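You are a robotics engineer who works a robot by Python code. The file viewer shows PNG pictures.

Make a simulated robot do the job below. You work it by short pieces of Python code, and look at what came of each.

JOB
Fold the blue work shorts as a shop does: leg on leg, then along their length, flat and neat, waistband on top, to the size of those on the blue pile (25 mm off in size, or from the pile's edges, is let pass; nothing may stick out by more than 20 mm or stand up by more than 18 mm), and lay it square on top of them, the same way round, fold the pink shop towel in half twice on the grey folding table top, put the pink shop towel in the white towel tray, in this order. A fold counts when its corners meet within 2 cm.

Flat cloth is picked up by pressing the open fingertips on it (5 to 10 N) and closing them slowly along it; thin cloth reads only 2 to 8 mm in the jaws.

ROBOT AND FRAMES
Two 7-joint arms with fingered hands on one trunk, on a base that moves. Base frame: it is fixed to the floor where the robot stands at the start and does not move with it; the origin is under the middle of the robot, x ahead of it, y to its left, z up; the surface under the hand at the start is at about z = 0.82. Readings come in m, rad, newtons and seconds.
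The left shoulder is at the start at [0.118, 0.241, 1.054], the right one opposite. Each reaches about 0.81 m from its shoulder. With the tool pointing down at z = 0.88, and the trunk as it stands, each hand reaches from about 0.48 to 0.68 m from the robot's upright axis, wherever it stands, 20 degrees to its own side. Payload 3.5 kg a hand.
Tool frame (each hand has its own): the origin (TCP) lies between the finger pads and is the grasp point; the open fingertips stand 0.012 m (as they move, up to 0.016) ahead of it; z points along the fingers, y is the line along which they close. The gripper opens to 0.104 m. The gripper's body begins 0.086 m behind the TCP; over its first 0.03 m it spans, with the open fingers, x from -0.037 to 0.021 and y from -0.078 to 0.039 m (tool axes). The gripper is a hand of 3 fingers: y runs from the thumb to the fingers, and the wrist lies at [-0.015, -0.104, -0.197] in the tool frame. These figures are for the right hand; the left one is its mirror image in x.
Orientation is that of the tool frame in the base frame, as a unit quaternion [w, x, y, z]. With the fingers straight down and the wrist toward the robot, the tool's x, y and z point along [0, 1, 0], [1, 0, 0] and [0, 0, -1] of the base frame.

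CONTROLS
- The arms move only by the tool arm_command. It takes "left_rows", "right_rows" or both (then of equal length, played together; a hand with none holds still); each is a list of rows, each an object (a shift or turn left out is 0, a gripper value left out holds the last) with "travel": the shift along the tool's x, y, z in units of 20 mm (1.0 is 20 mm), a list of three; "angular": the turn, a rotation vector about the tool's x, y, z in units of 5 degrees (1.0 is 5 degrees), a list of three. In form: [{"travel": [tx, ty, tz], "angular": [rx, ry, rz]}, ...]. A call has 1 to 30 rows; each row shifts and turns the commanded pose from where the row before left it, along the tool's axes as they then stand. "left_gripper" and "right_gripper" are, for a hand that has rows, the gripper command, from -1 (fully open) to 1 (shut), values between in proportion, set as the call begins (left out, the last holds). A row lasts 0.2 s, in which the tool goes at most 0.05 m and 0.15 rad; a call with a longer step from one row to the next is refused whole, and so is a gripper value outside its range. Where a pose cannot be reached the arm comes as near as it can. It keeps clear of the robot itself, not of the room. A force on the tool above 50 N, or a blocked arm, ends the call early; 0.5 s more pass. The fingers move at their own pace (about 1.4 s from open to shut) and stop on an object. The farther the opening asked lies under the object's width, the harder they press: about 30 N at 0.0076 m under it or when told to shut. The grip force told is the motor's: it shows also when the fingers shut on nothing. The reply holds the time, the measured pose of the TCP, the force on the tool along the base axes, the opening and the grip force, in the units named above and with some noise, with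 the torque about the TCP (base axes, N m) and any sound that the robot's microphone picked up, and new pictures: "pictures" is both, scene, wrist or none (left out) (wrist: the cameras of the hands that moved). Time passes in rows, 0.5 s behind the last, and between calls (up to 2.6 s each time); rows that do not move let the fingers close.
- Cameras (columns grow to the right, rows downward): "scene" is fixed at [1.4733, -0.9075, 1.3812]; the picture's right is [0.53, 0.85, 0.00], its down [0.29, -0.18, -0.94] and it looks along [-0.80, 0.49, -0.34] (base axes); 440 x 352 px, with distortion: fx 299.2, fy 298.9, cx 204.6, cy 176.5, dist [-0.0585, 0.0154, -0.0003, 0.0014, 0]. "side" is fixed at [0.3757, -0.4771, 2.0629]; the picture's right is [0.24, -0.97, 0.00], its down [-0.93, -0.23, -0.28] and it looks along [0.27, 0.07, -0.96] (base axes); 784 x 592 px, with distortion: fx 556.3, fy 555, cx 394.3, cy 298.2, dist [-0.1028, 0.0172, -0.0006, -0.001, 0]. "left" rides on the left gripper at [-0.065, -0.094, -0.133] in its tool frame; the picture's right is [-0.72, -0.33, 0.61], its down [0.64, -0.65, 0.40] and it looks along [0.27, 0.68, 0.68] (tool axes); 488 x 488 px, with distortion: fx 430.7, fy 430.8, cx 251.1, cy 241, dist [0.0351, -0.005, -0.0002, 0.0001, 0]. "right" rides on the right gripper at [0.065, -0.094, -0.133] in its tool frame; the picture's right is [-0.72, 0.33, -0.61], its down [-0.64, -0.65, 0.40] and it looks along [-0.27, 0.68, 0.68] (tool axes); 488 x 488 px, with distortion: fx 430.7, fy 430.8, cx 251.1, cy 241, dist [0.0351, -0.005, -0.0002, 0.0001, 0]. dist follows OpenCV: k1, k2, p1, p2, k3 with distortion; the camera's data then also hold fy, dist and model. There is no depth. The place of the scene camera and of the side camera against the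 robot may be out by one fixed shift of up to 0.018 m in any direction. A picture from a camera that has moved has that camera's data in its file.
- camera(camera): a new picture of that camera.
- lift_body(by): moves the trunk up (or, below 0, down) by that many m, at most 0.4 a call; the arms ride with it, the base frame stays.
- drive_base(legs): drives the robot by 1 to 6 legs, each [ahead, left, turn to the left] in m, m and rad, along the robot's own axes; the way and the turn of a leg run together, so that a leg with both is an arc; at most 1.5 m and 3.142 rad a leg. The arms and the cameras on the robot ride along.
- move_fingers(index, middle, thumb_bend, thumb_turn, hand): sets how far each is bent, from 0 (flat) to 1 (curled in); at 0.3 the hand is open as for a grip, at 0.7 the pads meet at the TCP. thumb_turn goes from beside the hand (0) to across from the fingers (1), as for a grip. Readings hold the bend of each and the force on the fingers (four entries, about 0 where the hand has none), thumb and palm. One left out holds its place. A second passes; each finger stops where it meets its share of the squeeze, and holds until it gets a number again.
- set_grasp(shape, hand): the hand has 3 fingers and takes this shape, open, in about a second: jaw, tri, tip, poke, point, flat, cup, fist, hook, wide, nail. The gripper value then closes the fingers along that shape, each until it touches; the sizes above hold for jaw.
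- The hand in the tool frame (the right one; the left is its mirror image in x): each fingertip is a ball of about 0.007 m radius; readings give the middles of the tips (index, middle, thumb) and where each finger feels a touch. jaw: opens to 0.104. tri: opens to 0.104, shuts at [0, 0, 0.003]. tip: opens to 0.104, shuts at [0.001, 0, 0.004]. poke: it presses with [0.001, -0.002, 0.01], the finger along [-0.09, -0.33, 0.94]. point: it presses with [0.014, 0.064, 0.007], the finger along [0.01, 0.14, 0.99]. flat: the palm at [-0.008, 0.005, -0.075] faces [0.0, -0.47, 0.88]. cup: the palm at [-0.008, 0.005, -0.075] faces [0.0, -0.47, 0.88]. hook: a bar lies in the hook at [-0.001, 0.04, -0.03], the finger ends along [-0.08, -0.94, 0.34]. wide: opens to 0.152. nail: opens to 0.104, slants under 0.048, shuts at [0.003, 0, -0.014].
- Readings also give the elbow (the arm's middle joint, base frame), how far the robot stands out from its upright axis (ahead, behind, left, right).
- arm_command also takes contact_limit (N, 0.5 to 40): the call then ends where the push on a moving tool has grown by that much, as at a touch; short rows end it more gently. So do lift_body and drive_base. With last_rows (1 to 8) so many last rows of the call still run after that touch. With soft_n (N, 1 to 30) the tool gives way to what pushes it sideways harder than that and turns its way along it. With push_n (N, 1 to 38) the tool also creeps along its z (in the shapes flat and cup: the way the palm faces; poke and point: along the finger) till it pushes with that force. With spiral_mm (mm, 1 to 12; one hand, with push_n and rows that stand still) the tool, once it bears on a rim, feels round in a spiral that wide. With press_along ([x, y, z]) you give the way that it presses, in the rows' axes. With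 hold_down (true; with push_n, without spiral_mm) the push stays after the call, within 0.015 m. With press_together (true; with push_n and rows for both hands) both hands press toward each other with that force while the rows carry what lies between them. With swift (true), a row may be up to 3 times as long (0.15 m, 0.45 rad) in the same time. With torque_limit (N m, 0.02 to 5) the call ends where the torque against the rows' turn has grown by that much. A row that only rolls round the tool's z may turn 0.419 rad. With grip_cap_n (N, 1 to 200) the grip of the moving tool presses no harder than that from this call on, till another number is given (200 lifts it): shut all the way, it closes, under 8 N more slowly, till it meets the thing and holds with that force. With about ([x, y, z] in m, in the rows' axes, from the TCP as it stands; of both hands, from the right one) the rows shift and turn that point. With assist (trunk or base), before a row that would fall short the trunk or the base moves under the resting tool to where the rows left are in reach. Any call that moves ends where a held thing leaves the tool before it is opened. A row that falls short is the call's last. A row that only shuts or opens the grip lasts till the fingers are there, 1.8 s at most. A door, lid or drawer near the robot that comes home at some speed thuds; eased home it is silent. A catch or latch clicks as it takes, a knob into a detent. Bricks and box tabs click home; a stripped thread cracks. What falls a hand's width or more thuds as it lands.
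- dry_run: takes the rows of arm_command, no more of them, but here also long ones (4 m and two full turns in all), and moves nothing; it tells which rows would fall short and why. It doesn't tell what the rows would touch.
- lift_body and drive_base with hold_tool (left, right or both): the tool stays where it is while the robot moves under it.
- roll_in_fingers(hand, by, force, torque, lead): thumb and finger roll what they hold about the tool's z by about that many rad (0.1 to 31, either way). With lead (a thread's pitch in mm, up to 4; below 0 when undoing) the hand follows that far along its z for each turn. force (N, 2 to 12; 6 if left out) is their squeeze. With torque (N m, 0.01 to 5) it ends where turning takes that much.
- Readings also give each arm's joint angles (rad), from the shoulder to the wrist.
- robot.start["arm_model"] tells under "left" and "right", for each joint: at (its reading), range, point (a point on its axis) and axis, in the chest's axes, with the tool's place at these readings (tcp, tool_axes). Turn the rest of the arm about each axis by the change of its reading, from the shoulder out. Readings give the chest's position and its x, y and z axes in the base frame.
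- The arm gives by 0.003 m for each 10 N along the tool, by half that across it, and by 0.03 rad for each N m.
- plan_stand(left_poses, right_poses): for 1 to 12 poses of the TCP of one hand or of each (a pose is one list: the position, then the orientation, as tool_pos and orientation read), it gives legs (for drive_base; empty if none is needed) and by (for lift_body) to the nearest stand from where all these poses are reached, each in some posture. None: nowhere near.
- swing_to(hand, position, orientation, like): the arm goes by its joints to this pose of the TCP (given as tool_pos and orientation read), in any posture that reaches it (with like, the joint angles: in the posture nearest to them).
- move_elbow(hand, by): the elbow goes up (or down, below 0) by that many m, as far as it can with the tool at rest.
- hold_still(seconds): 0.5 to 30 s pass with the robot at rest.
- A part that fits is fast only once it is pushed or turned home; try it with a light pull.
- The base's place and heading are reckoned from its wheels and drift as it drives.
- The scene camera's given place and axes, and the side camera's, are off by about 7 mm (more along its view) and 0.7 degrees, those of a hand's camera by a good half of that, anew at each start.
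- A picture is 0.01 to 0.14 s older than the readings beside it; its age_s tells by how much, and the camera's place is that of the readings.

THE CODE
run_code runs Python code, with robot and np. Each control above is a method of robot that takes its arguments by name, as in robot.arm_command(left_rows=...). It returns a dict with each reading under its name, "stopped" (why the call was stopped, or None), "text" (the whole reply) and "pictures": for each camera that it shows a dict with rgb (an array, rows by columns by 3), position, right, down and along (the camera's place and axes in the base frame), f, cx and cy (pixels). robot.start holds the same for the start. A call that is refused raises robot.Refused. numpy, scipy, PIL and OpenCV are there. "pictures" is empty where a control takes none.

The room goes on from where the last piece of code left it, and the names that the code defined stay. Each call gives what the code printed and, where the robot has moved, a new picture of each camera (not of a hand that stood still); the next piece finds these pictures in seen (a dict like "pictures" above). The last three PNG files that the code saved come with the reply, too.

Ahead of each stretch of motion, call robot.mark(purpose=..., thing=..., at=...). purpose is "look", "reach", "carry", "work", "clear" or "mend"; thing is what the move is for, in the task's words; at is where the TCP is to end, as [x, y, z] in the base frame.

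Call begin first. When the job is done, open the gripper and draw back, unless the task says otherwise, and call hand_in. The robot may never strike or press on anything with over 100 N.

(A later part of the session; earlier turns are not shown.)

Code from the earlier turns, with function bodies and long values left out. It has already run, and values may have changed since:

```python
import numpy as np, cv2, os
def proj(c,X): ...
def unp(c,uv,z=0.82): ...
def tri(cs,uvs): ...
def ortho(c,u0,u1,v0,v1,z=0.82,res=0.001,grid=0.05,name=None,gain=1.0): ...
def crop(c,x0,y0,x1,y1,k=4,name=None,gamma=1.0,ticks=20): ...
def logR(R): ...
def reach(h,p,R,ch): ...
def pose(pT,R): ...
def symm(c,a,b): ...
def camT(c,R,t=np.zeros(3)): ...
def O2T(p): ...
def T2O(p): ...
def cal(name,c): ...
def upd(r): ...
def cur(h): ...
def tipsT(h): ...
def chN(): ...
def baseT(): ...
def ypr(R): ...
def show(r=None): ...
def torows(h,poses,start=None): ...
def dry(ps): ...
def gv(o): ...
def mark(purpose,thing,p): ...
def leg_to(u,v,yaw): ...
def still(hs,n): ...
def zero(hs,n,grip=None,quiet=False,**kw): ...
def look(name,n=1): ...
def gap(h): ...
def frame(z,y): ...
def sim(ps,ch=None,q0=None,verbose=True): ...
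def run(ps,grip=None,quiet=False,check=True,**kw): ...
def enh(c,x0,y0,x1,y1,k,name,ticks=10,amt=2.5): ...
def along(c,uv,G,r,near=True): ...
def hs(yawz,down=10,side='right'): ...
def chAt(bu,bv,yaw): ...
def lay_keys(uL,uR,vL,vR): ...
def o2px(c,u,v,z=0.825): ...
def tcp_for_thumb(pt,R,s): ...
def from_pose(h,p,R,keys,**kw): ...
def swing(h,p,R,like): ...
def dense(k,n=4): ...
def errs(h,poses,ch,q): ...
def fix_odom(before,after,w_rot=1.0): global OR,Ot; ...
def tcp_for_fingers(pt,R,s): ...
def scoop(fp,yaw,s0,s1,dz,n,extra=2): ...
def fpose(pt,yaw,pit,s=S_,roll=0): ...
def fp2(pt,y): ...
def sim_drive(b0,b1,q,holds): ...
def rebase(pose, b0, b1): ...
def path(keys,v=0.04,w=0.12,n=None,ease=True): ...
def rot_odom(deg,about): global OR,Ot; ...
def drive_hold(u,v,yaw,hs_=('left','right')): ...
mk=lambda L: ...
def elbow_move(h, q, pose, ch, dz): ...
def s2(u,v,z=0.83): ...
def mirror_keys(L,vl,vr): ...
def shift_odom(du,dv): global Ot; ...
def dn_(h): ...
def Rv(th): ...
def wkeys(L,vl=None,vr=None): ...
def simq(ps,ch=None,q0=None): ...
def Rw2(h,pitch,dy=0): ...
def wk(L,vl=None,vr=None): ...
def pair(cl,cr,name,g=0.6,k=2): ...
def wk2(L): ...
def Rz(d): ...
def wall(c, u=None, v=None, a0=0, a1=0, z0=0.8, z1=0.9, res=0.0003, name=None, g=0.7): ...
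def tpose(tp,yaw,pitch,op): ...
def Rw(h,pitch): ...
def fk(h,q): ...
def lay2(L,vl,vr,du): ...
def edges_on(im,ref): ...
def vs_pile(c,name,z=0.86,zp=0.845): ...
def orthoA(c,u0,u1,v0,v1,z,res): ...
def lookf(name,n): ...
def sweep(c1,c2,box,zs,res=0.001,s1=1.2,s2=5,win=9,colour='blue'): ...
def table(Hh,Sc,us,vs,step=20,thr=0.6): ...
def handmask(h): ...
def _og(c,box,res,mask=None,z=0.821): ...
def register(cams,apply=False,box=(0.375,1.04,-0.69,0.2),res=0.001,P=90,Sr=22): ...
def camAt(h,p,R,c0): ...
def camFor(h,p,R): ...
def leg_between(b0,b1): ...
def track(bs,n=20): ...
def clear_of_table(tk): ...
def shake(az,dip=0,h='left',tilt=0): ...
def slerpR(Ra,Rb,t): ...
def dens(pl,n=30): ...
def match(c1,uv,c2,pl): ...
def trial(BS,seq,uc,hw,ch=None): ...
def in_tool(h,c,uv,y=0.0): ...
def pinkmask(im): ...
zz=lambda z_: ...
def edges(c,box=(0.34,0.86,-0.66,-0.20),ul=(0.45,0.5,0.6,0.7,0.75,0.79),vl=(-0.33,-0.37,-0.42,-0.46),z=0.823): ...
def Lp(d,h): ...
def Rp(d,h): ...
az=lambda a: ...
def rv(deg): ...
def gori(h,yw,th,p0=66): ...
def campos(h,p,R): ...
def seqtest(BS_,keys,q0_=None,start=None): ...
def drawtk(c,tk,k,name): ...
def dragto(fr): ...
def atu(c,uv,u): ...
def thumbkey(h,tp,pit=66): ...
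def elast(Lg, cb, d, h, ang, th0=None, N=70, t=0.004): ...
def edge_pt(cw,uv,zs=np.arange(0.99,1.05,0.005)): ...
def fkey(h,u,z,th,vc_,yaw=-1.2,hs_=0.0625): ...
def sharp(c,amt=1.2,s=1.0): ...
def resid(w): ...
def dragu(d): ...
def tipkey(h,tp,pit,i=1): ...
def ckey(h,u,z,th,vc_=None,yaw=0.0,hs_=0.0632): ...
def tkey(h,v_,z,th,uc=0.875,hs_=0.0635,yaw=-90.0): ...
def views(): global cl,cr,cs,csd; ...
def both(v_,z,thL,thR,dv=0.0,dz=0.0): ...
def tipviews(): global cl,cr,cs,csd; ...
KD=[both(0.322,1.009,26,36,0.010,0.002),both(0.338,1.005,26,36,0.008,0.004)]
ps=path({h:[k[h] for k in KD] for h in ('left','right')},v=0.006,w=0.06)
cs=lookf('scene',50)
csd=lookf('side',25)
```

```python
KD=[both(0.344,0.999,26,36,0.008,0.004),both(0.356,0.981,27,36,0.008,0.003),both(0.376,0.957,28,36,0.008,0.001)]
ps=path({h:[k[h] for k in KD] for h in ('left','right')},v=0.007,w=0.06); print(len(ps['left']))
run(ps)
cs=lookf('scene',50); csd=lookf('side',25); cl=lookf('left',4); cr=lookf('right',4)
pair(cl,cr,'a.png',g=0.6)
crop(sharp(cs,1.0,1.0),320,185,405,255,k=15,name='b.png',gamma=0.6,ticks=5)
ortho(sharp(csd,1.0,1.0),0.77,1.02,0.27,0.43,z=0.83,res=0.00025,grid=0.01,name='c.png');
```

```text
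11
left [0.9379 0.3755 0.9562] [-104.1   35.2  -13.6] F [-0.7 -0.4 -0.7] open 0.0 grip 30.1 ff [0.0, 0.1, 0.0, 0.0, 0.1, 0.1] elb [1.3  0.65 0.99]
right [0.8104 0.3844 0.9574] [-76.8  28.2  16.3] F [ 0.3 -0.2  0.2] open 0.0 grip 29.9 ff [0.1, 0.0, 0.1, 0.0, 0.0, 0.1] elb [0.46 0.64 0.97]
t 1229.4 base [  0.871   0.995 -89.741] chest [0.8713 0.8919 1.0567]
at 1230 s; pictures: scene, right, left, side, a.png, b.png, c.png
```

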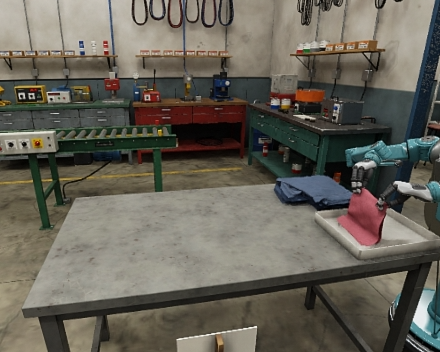

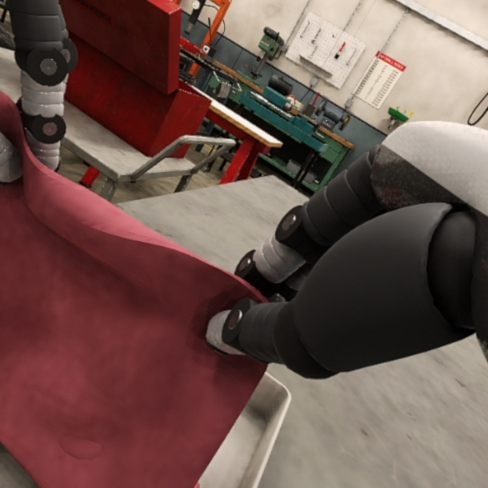

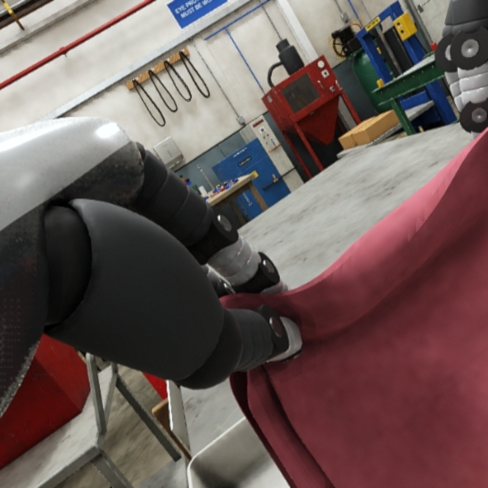

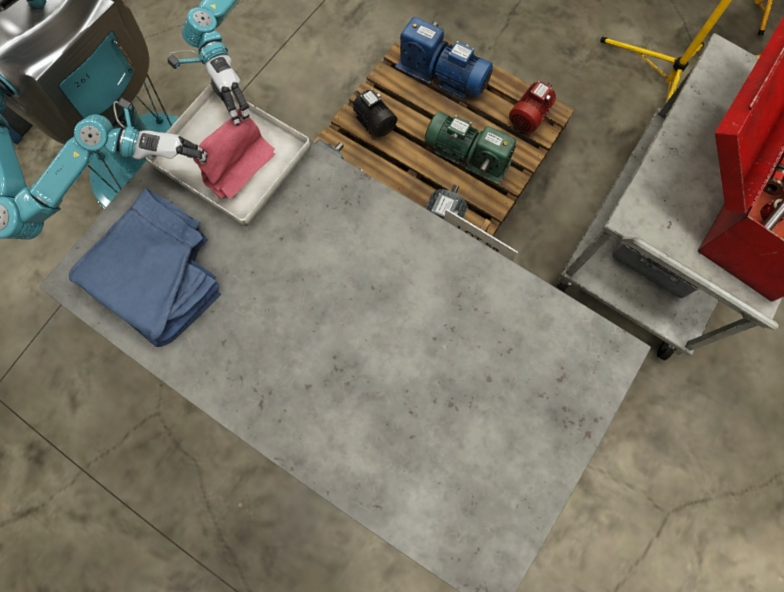

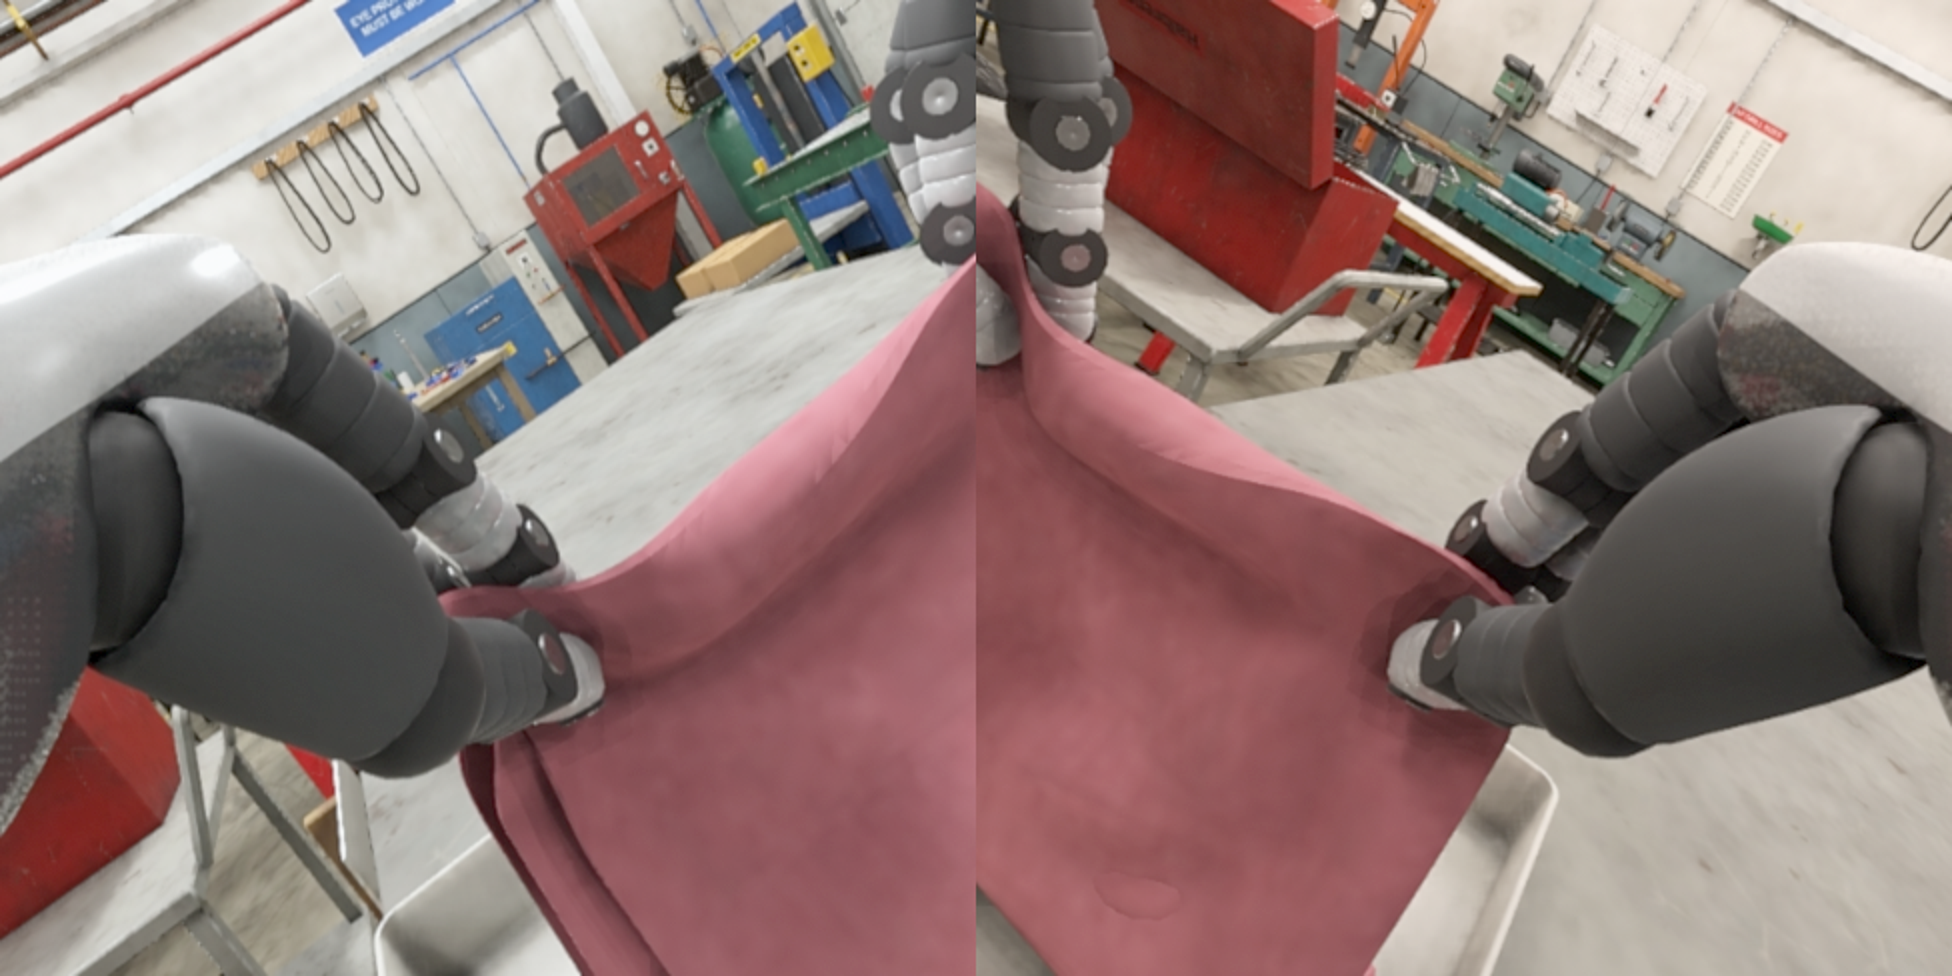

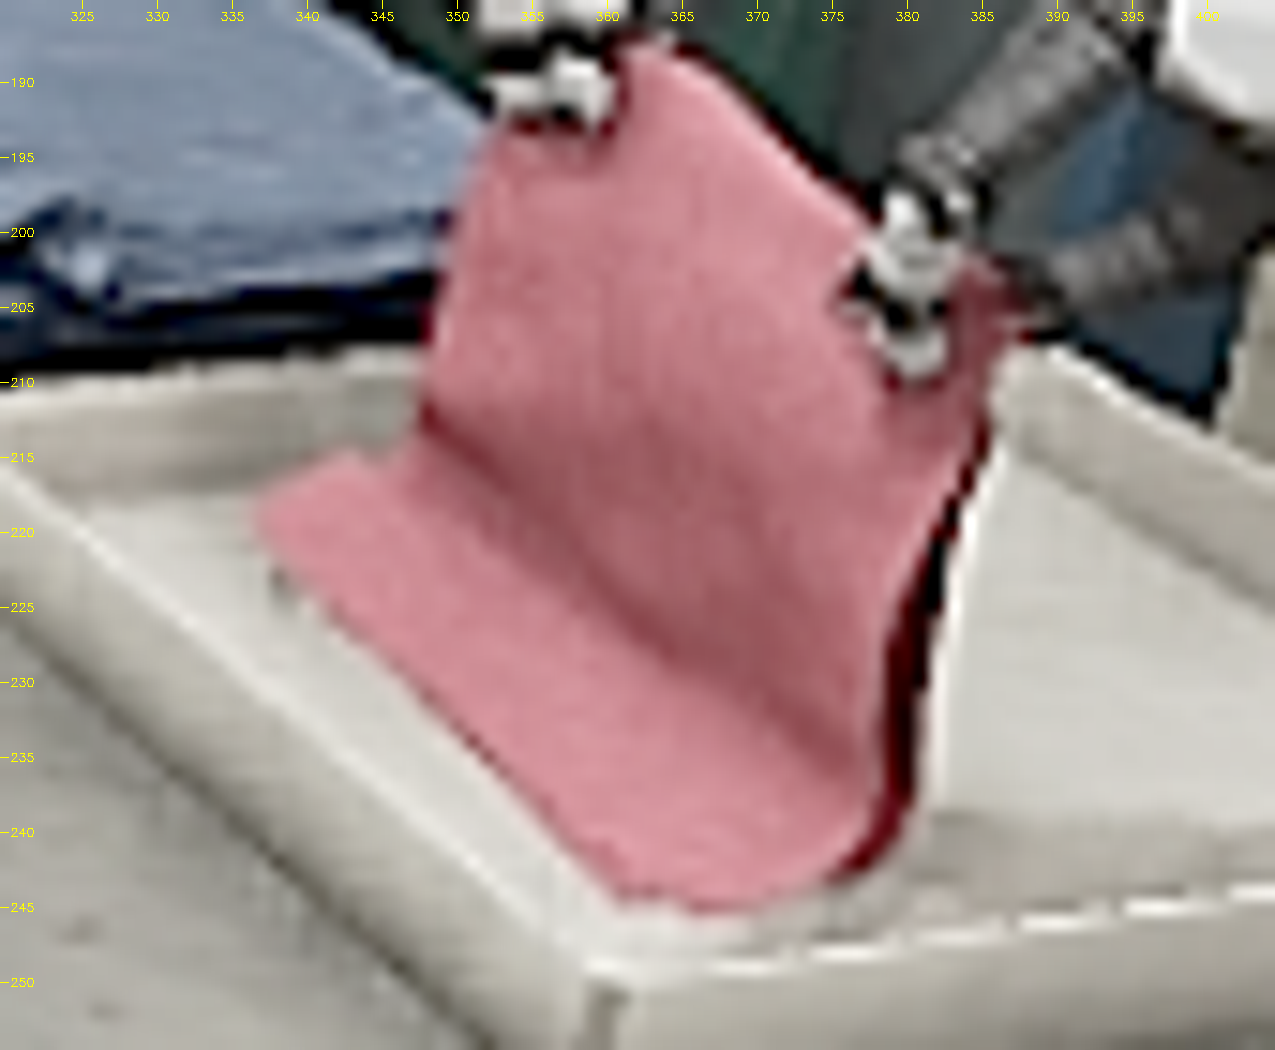

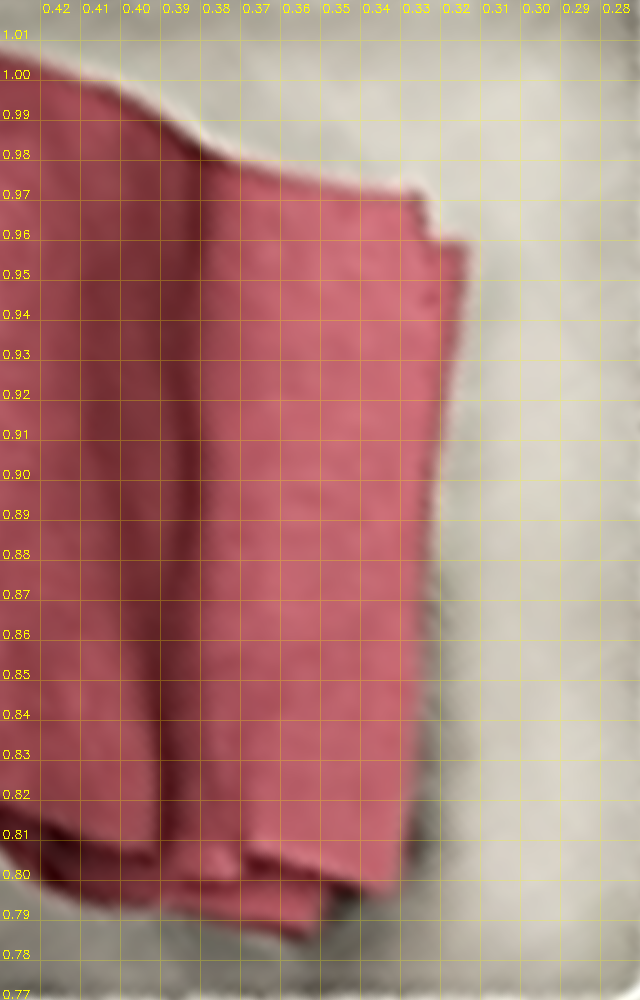

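```python
cs=lookf('scene',80)
wall(sharp(cs,1.0,1.0),u=0.968,a0=0.29,a1=0.43,z0=0.815,z1=0.975,res=0.00015,name='a.png',g=0.55)
cl=lookf('left',8)
crop(sharp(cl,0.6),215,355,400,488,k=7,name='b.png',ticks=10,gamma=0.5)
```

```text
at 1230 s; pictures: a.png, b.png
```

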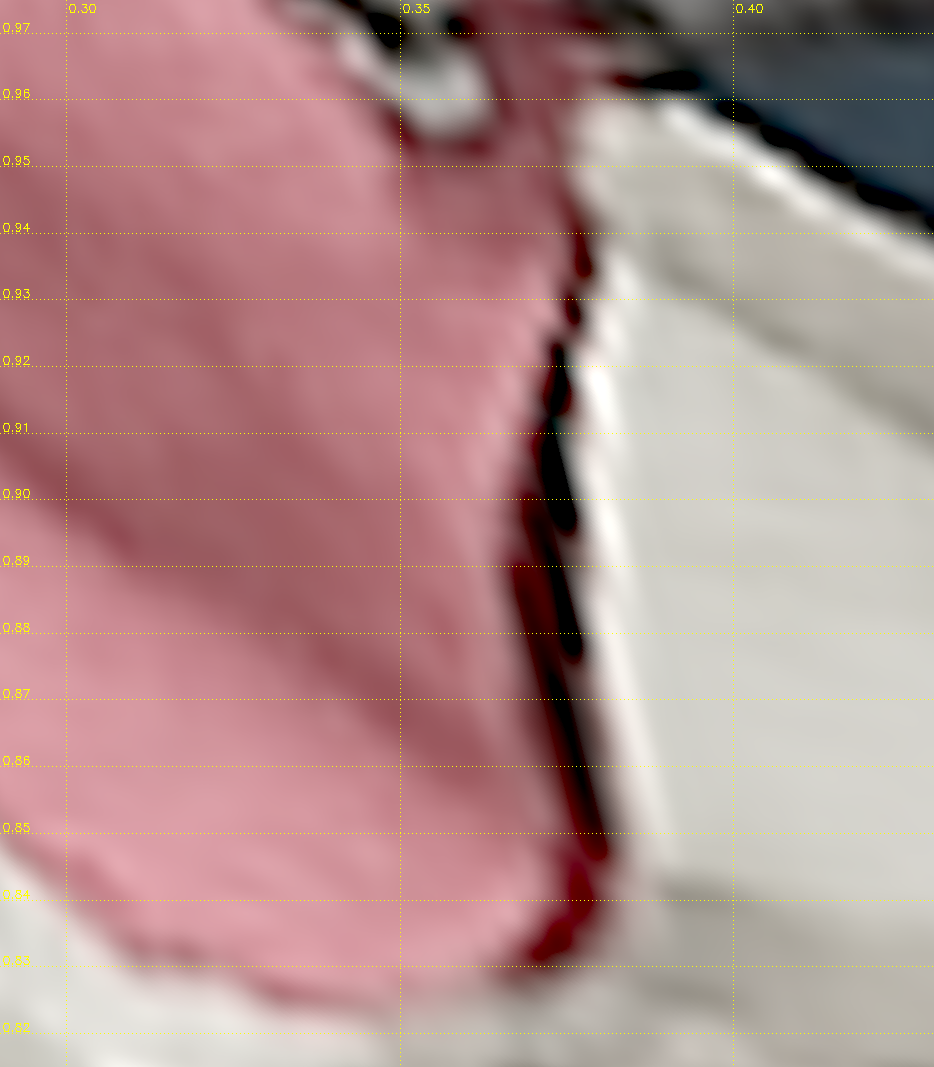

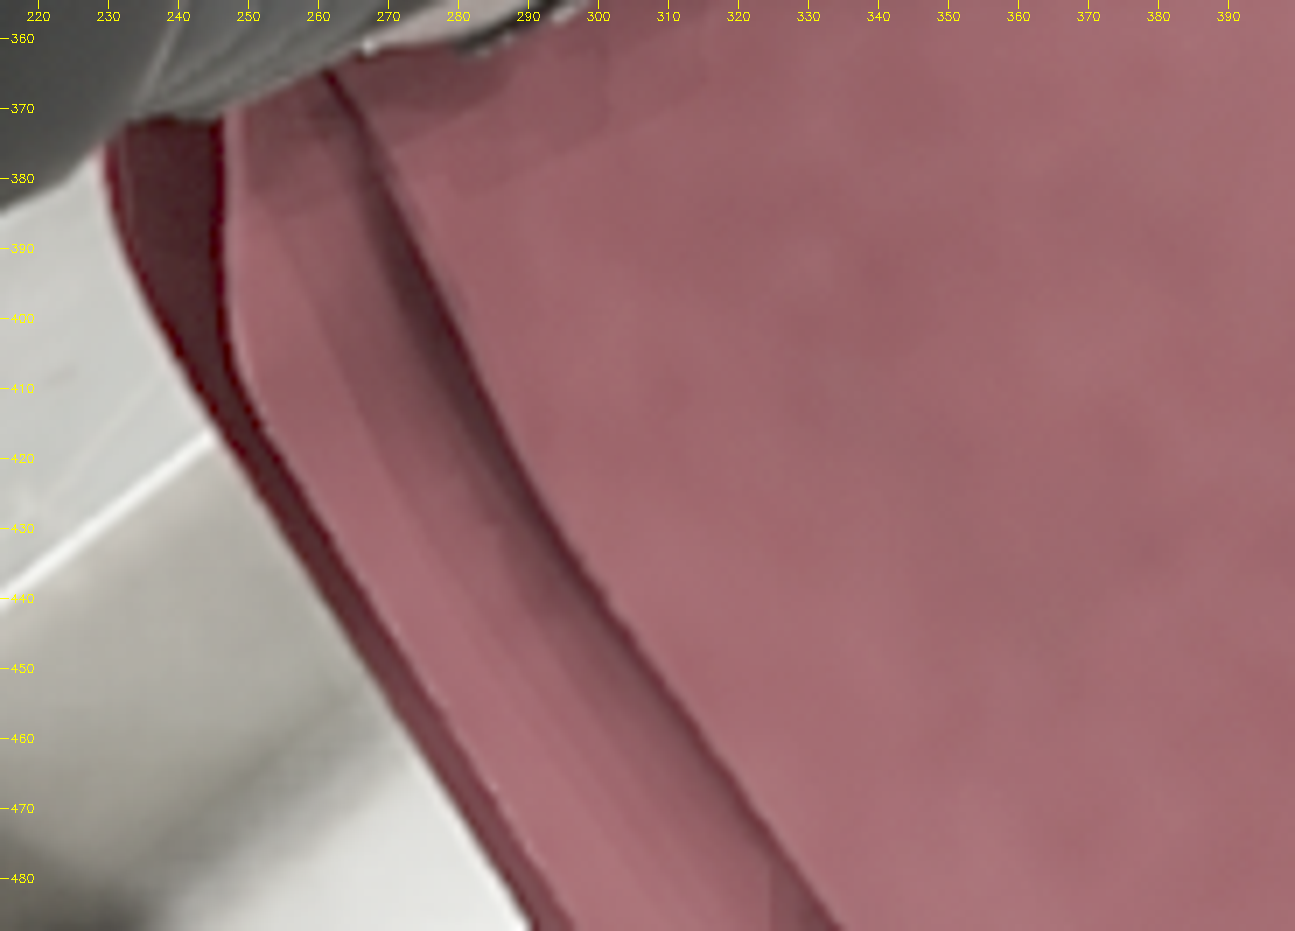

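```python
def lay(vl,vr,z_,thL,thR,uc,yaw,D=0.1262):
    du=np.sqrt(D**2-(vr-vl)**2)/2
    L_=tkey('left',vl,z_,thL,yaw=yaw); R_=tkey('right',vr,z_,thR,yaw=yaw)
    return {'left':(np.array([uc+du,vl,z_]),L_[1]),'right':(np.array([uc-du,vr,z_]),R_[1])}
KD=[lay(0.414,0.430,0.916,29,36,0.878,-93),lay(0.446,0.470,0.880,30,35,0.882,-95)]
ps=path({h:[k[h] for k in KD] for h in ('left','right')},v=0.010,w=0.05); print(len(ps['left']),simq(ps)[1])
mark('carry','pink shop towel',lay(0.467,0.495,0.86,30,33,0.883,-96)['left'][0])
run(ps)
views()
csd=lookf('side',30)
ortho(sharp(csd,1.0,1.0),0.76,1.02,0.27,0.55,z=0.832,res=0.00025,grid=0.02,name='b.png')
ortho(sharp(csd,1.2,1.0),0.92,0.99,0.285,0.355,z=0.830,res=0.00008,grid=0.01,name='c.png');
```

```text
13 sim left err 0.0002 lowest joint over table 0.959 q [ 1.36  0.91 -1.32  2.33  0.18 -0.92  1.4 ] elbow [1.33 0.69 0.96]
sim right err 0.0001 lowest joint over table 0.914 q [ 1.22  0.7  -1.18  2.42  0.15 -1.37  1.39] elbow [0.46 0.66 0.91]

left [0.944  0.4467 0.8805] [-108.7   33.7  -14.9] F [-1.4  0.4  0.5] open 0.0 grip 29.6 ff [0.0, 0.0, 0.0, 0.1, 0.1, 0.0] elb [1.33 0.69 0.96]
right [0.8191 0.4702 0.8806] [-82.2  28.3  16.2] F [0.7 0.1 0.4] open 0.0 grip 30.0 ff [0.0, 0.0, 0.0, 0.1, 0.0, 0.0] elb [0.46 0.67 0.92]
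t 1232.5 base [  0.871   0.995 -89.741] chest [0.8698 0.8938 1.0589]
at 1233 s; pictures: scene, right, left, side, a.png, b.png, c.png
```

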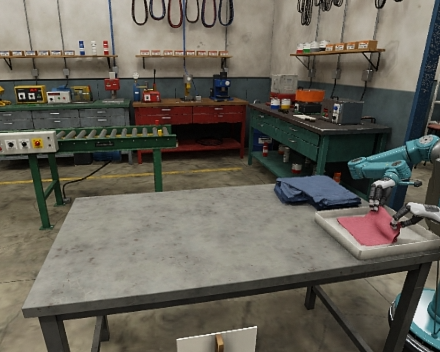

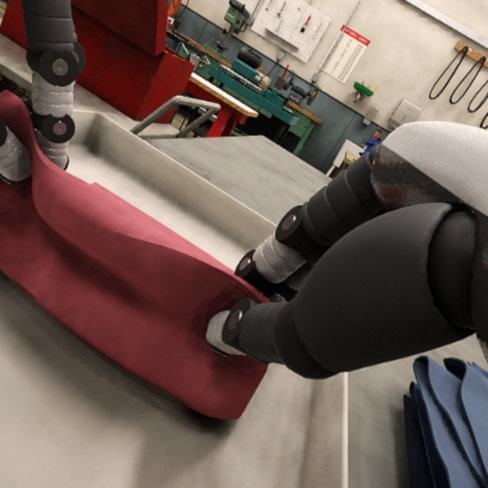

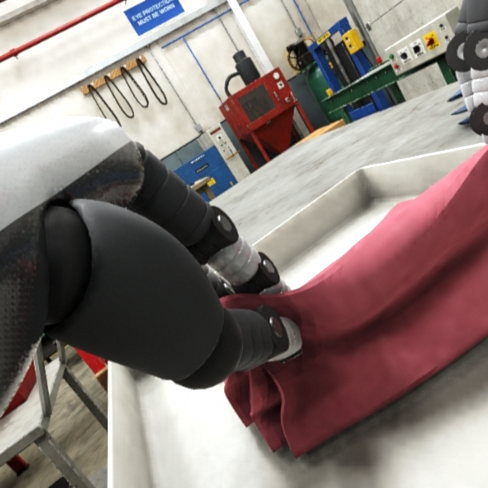

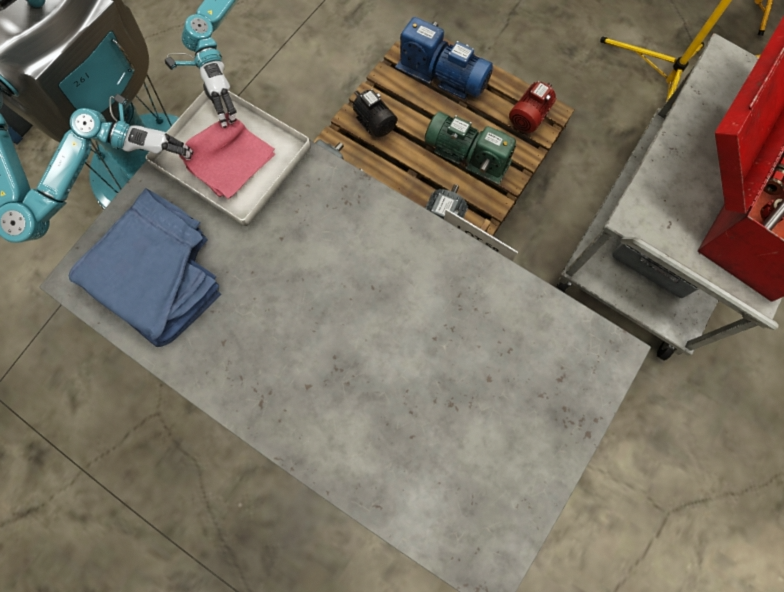

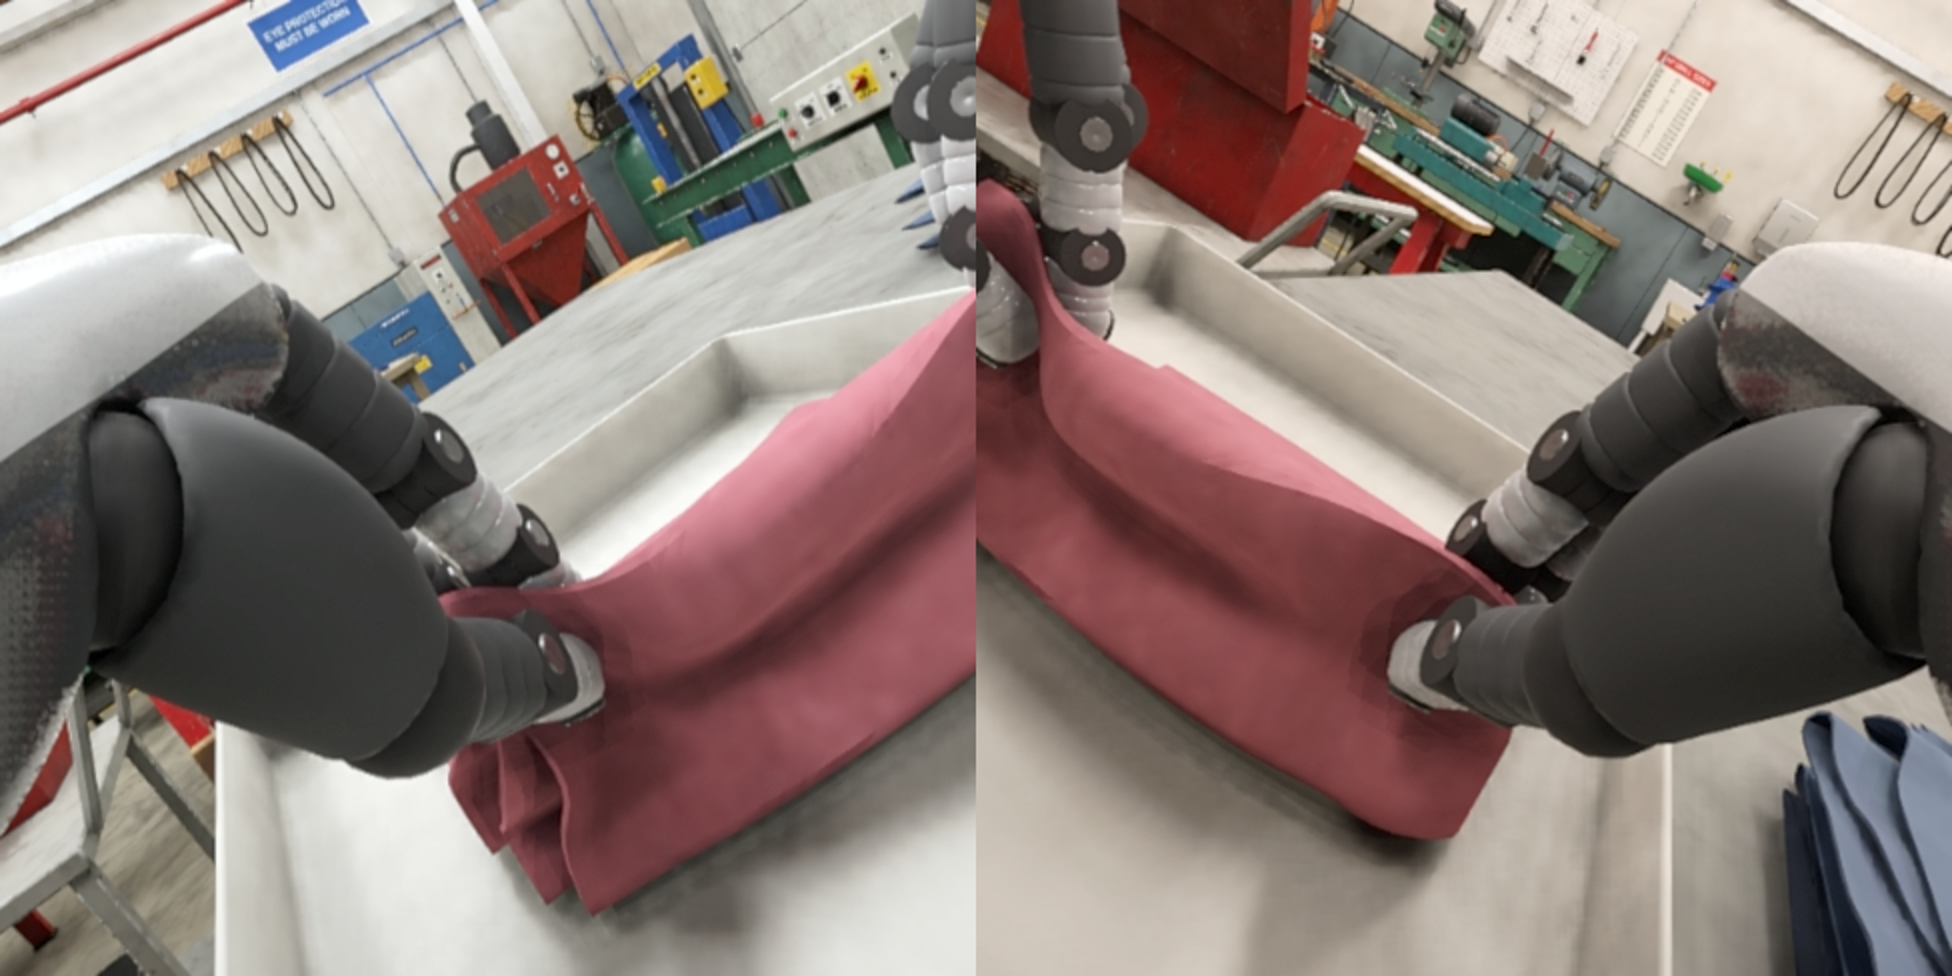

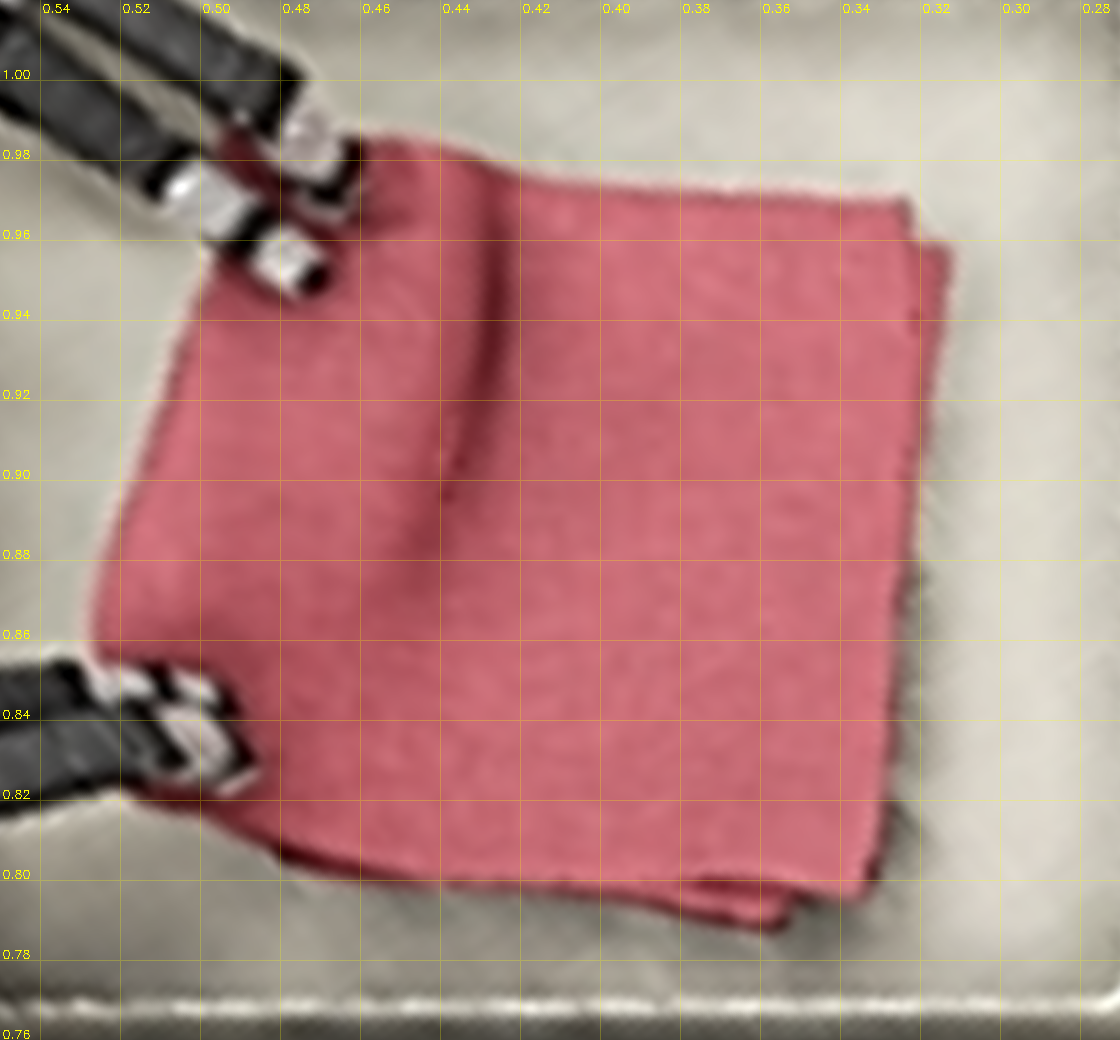

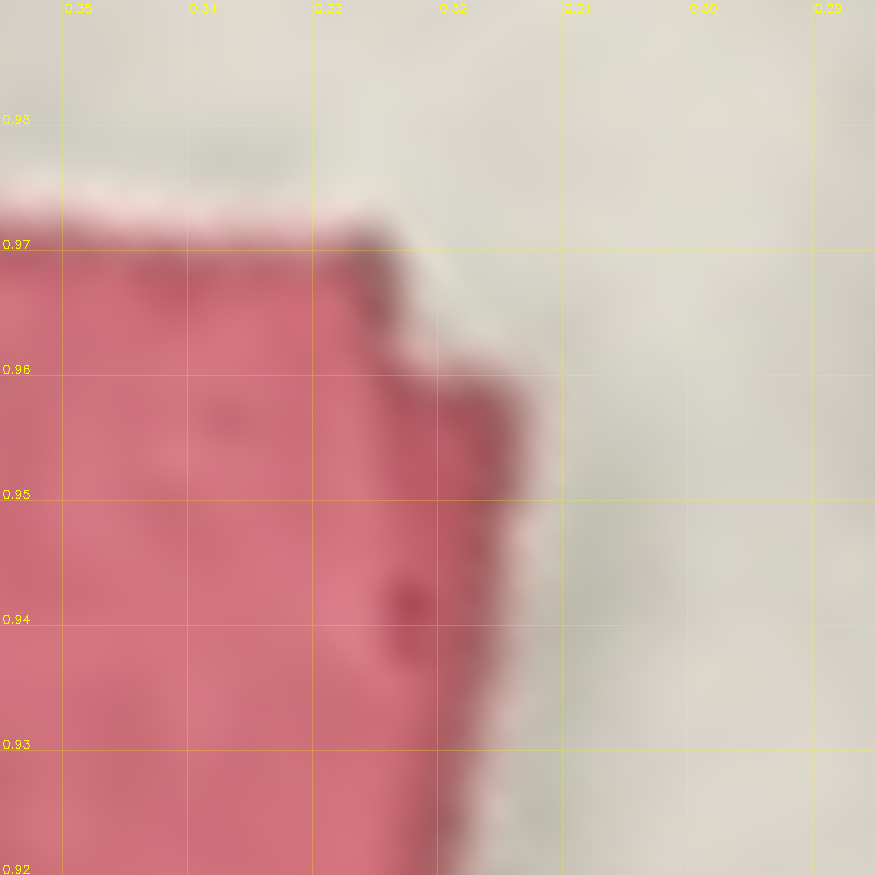

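```python
cl=lookf('left',8); cs=lookf('scene',60)
crop(sharp(cl,0.6),215,355,345,470,k=9,name='b.png',ticks=10,gamma=0.5)
wall(sharp(cs,1.0,1.0),u=0.968,a0=0.29,a1=0.50,z0=0.81,z1=0.91,res=0.00015,name='a.png',g=0.55)
for nm,uv in (('A',(247,426)),('C',(275,451)),('D',(298,457))):
    print(nm,[unp(cl,np.array([uv],float),z_)[0].round(4).tolist() for z_ in (0.826,0.832,0.84,0.85)])
for nm,uv in (('Rcusp',(238,419)),('mid',(170,400)),('mid2',(60,330))):
    print(nm,[unp(cr,np.array([uv],float),z_)[0].round(4).tolist() for z_ in (0.826,0.832,0.84)])
```

```text
A [[0.9772, 0.4103, 0.826], [0.9769, 0.4201, 0.832], [0.9765, 0.4332, 0.84], [0.9761, 0.4496, 0.85]]
C [[0.9731, 0.4383, 0.826], [0.973, 0.4467, 0.832], [0.9729, 0.4579, 0.84], [0.9728, 0.4718, 0.85]]
D [[0.9672, 0.4505, 0.826], [0.9674, 0.4582, 0.832], [0.9677, 0.4686, 0.84], [0.9681, 0.4815, 0.85]]
Rcusp [[0.8002, 0.4559, 0.826], [0.8014, 0.4636, 0.832], [0.8031, 0.4737, 0.84]]
mid [[0.8312, 0.4707, 0.826], [0.831, 0.4776, 0.832], [0.8308, 0.4869, 0.84]]
mid2 [[0.8882, 0.4727, 0.826], [0.8855, 0.4796, 0.832], [0.8818, 0.4887, 0.84]]
at 1233 s; pictures: b.png, a.png
```

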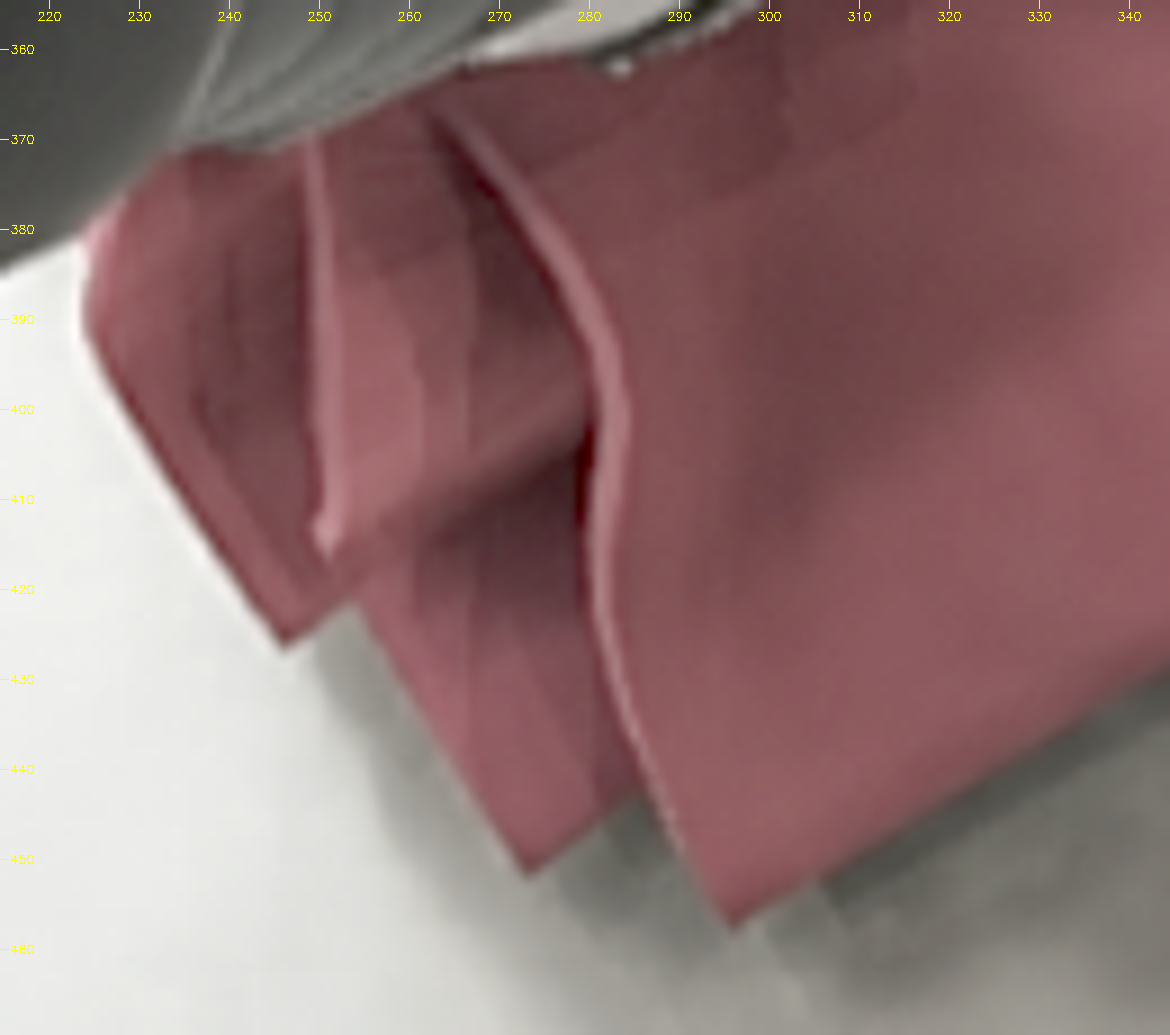

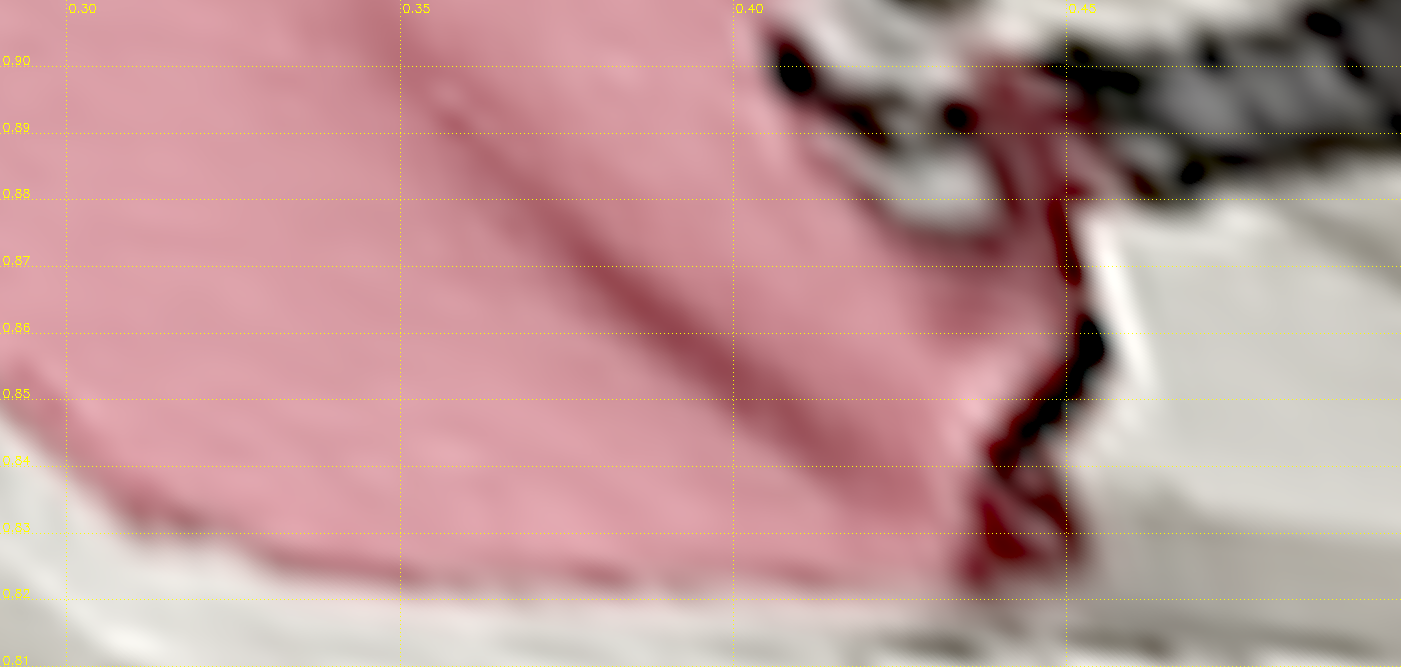

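```python
k=lay(0.467,0.496,0.861,30,34,0.888,-97)
mark('carry','pink shop towel',k['left'][0])
ps=path({h:[k[h]] for h in ('left','right')},v=0.006,w=0.04); print(len(ps['left']),simq(ps)[1])
run(ps)
views()
csd=lookf('side',30)
ortho(sharp(csd,1.0,1.0),0.76,1.02,0.27,0.55,z=0.832,res=0.00025,grid=0.02,name='b.png')
ortho(sharp(csd,1.2,1.0),0.92,0.99,0.285,0.355,z=0.830,res=0.00008,grid=0.01,name='c.png');
```

```text
7 sim left err 0.0001 lowest joint over table 0.947 q [ 1.27  0.96 -1.32  2.37  0.1  -0.85  1.41] elbow [1.34 0.71 0.95]
sim right err 0.0002 lowest joint over table 0.892 q [ 1.14  0.65 -1.25  2.47 -0.03 -1.47  1.42] elbow [0.47 0.67 0.89]

left [0.949  0.4675 0.862 ] [-110.3   33.2  -15. ] F [-0.5  0.4  0.8] open 0.0 grip 30.4 ff [0.0, 0.0, 0.1, 0.0, 0.0, 0.0] elb [1.34 0.71 0.95]
right [0.8282 0.4961 0.8609] [-83.8  29.7  15.7] F [-0.4 -0.4 -0.3] open 0.0 grip 29.7 ff [0.0, 0.0, 0.1, 0.0, 0.0, 0.0] elb [0.48 0.67 0.89]
t 1234.2 base [  0.871   0.995 -89.741] chest [0.8697 0.8936 1.0582]
at 1234 s; pictures: scene, right, left, side, a.png, b.png, c.png
```

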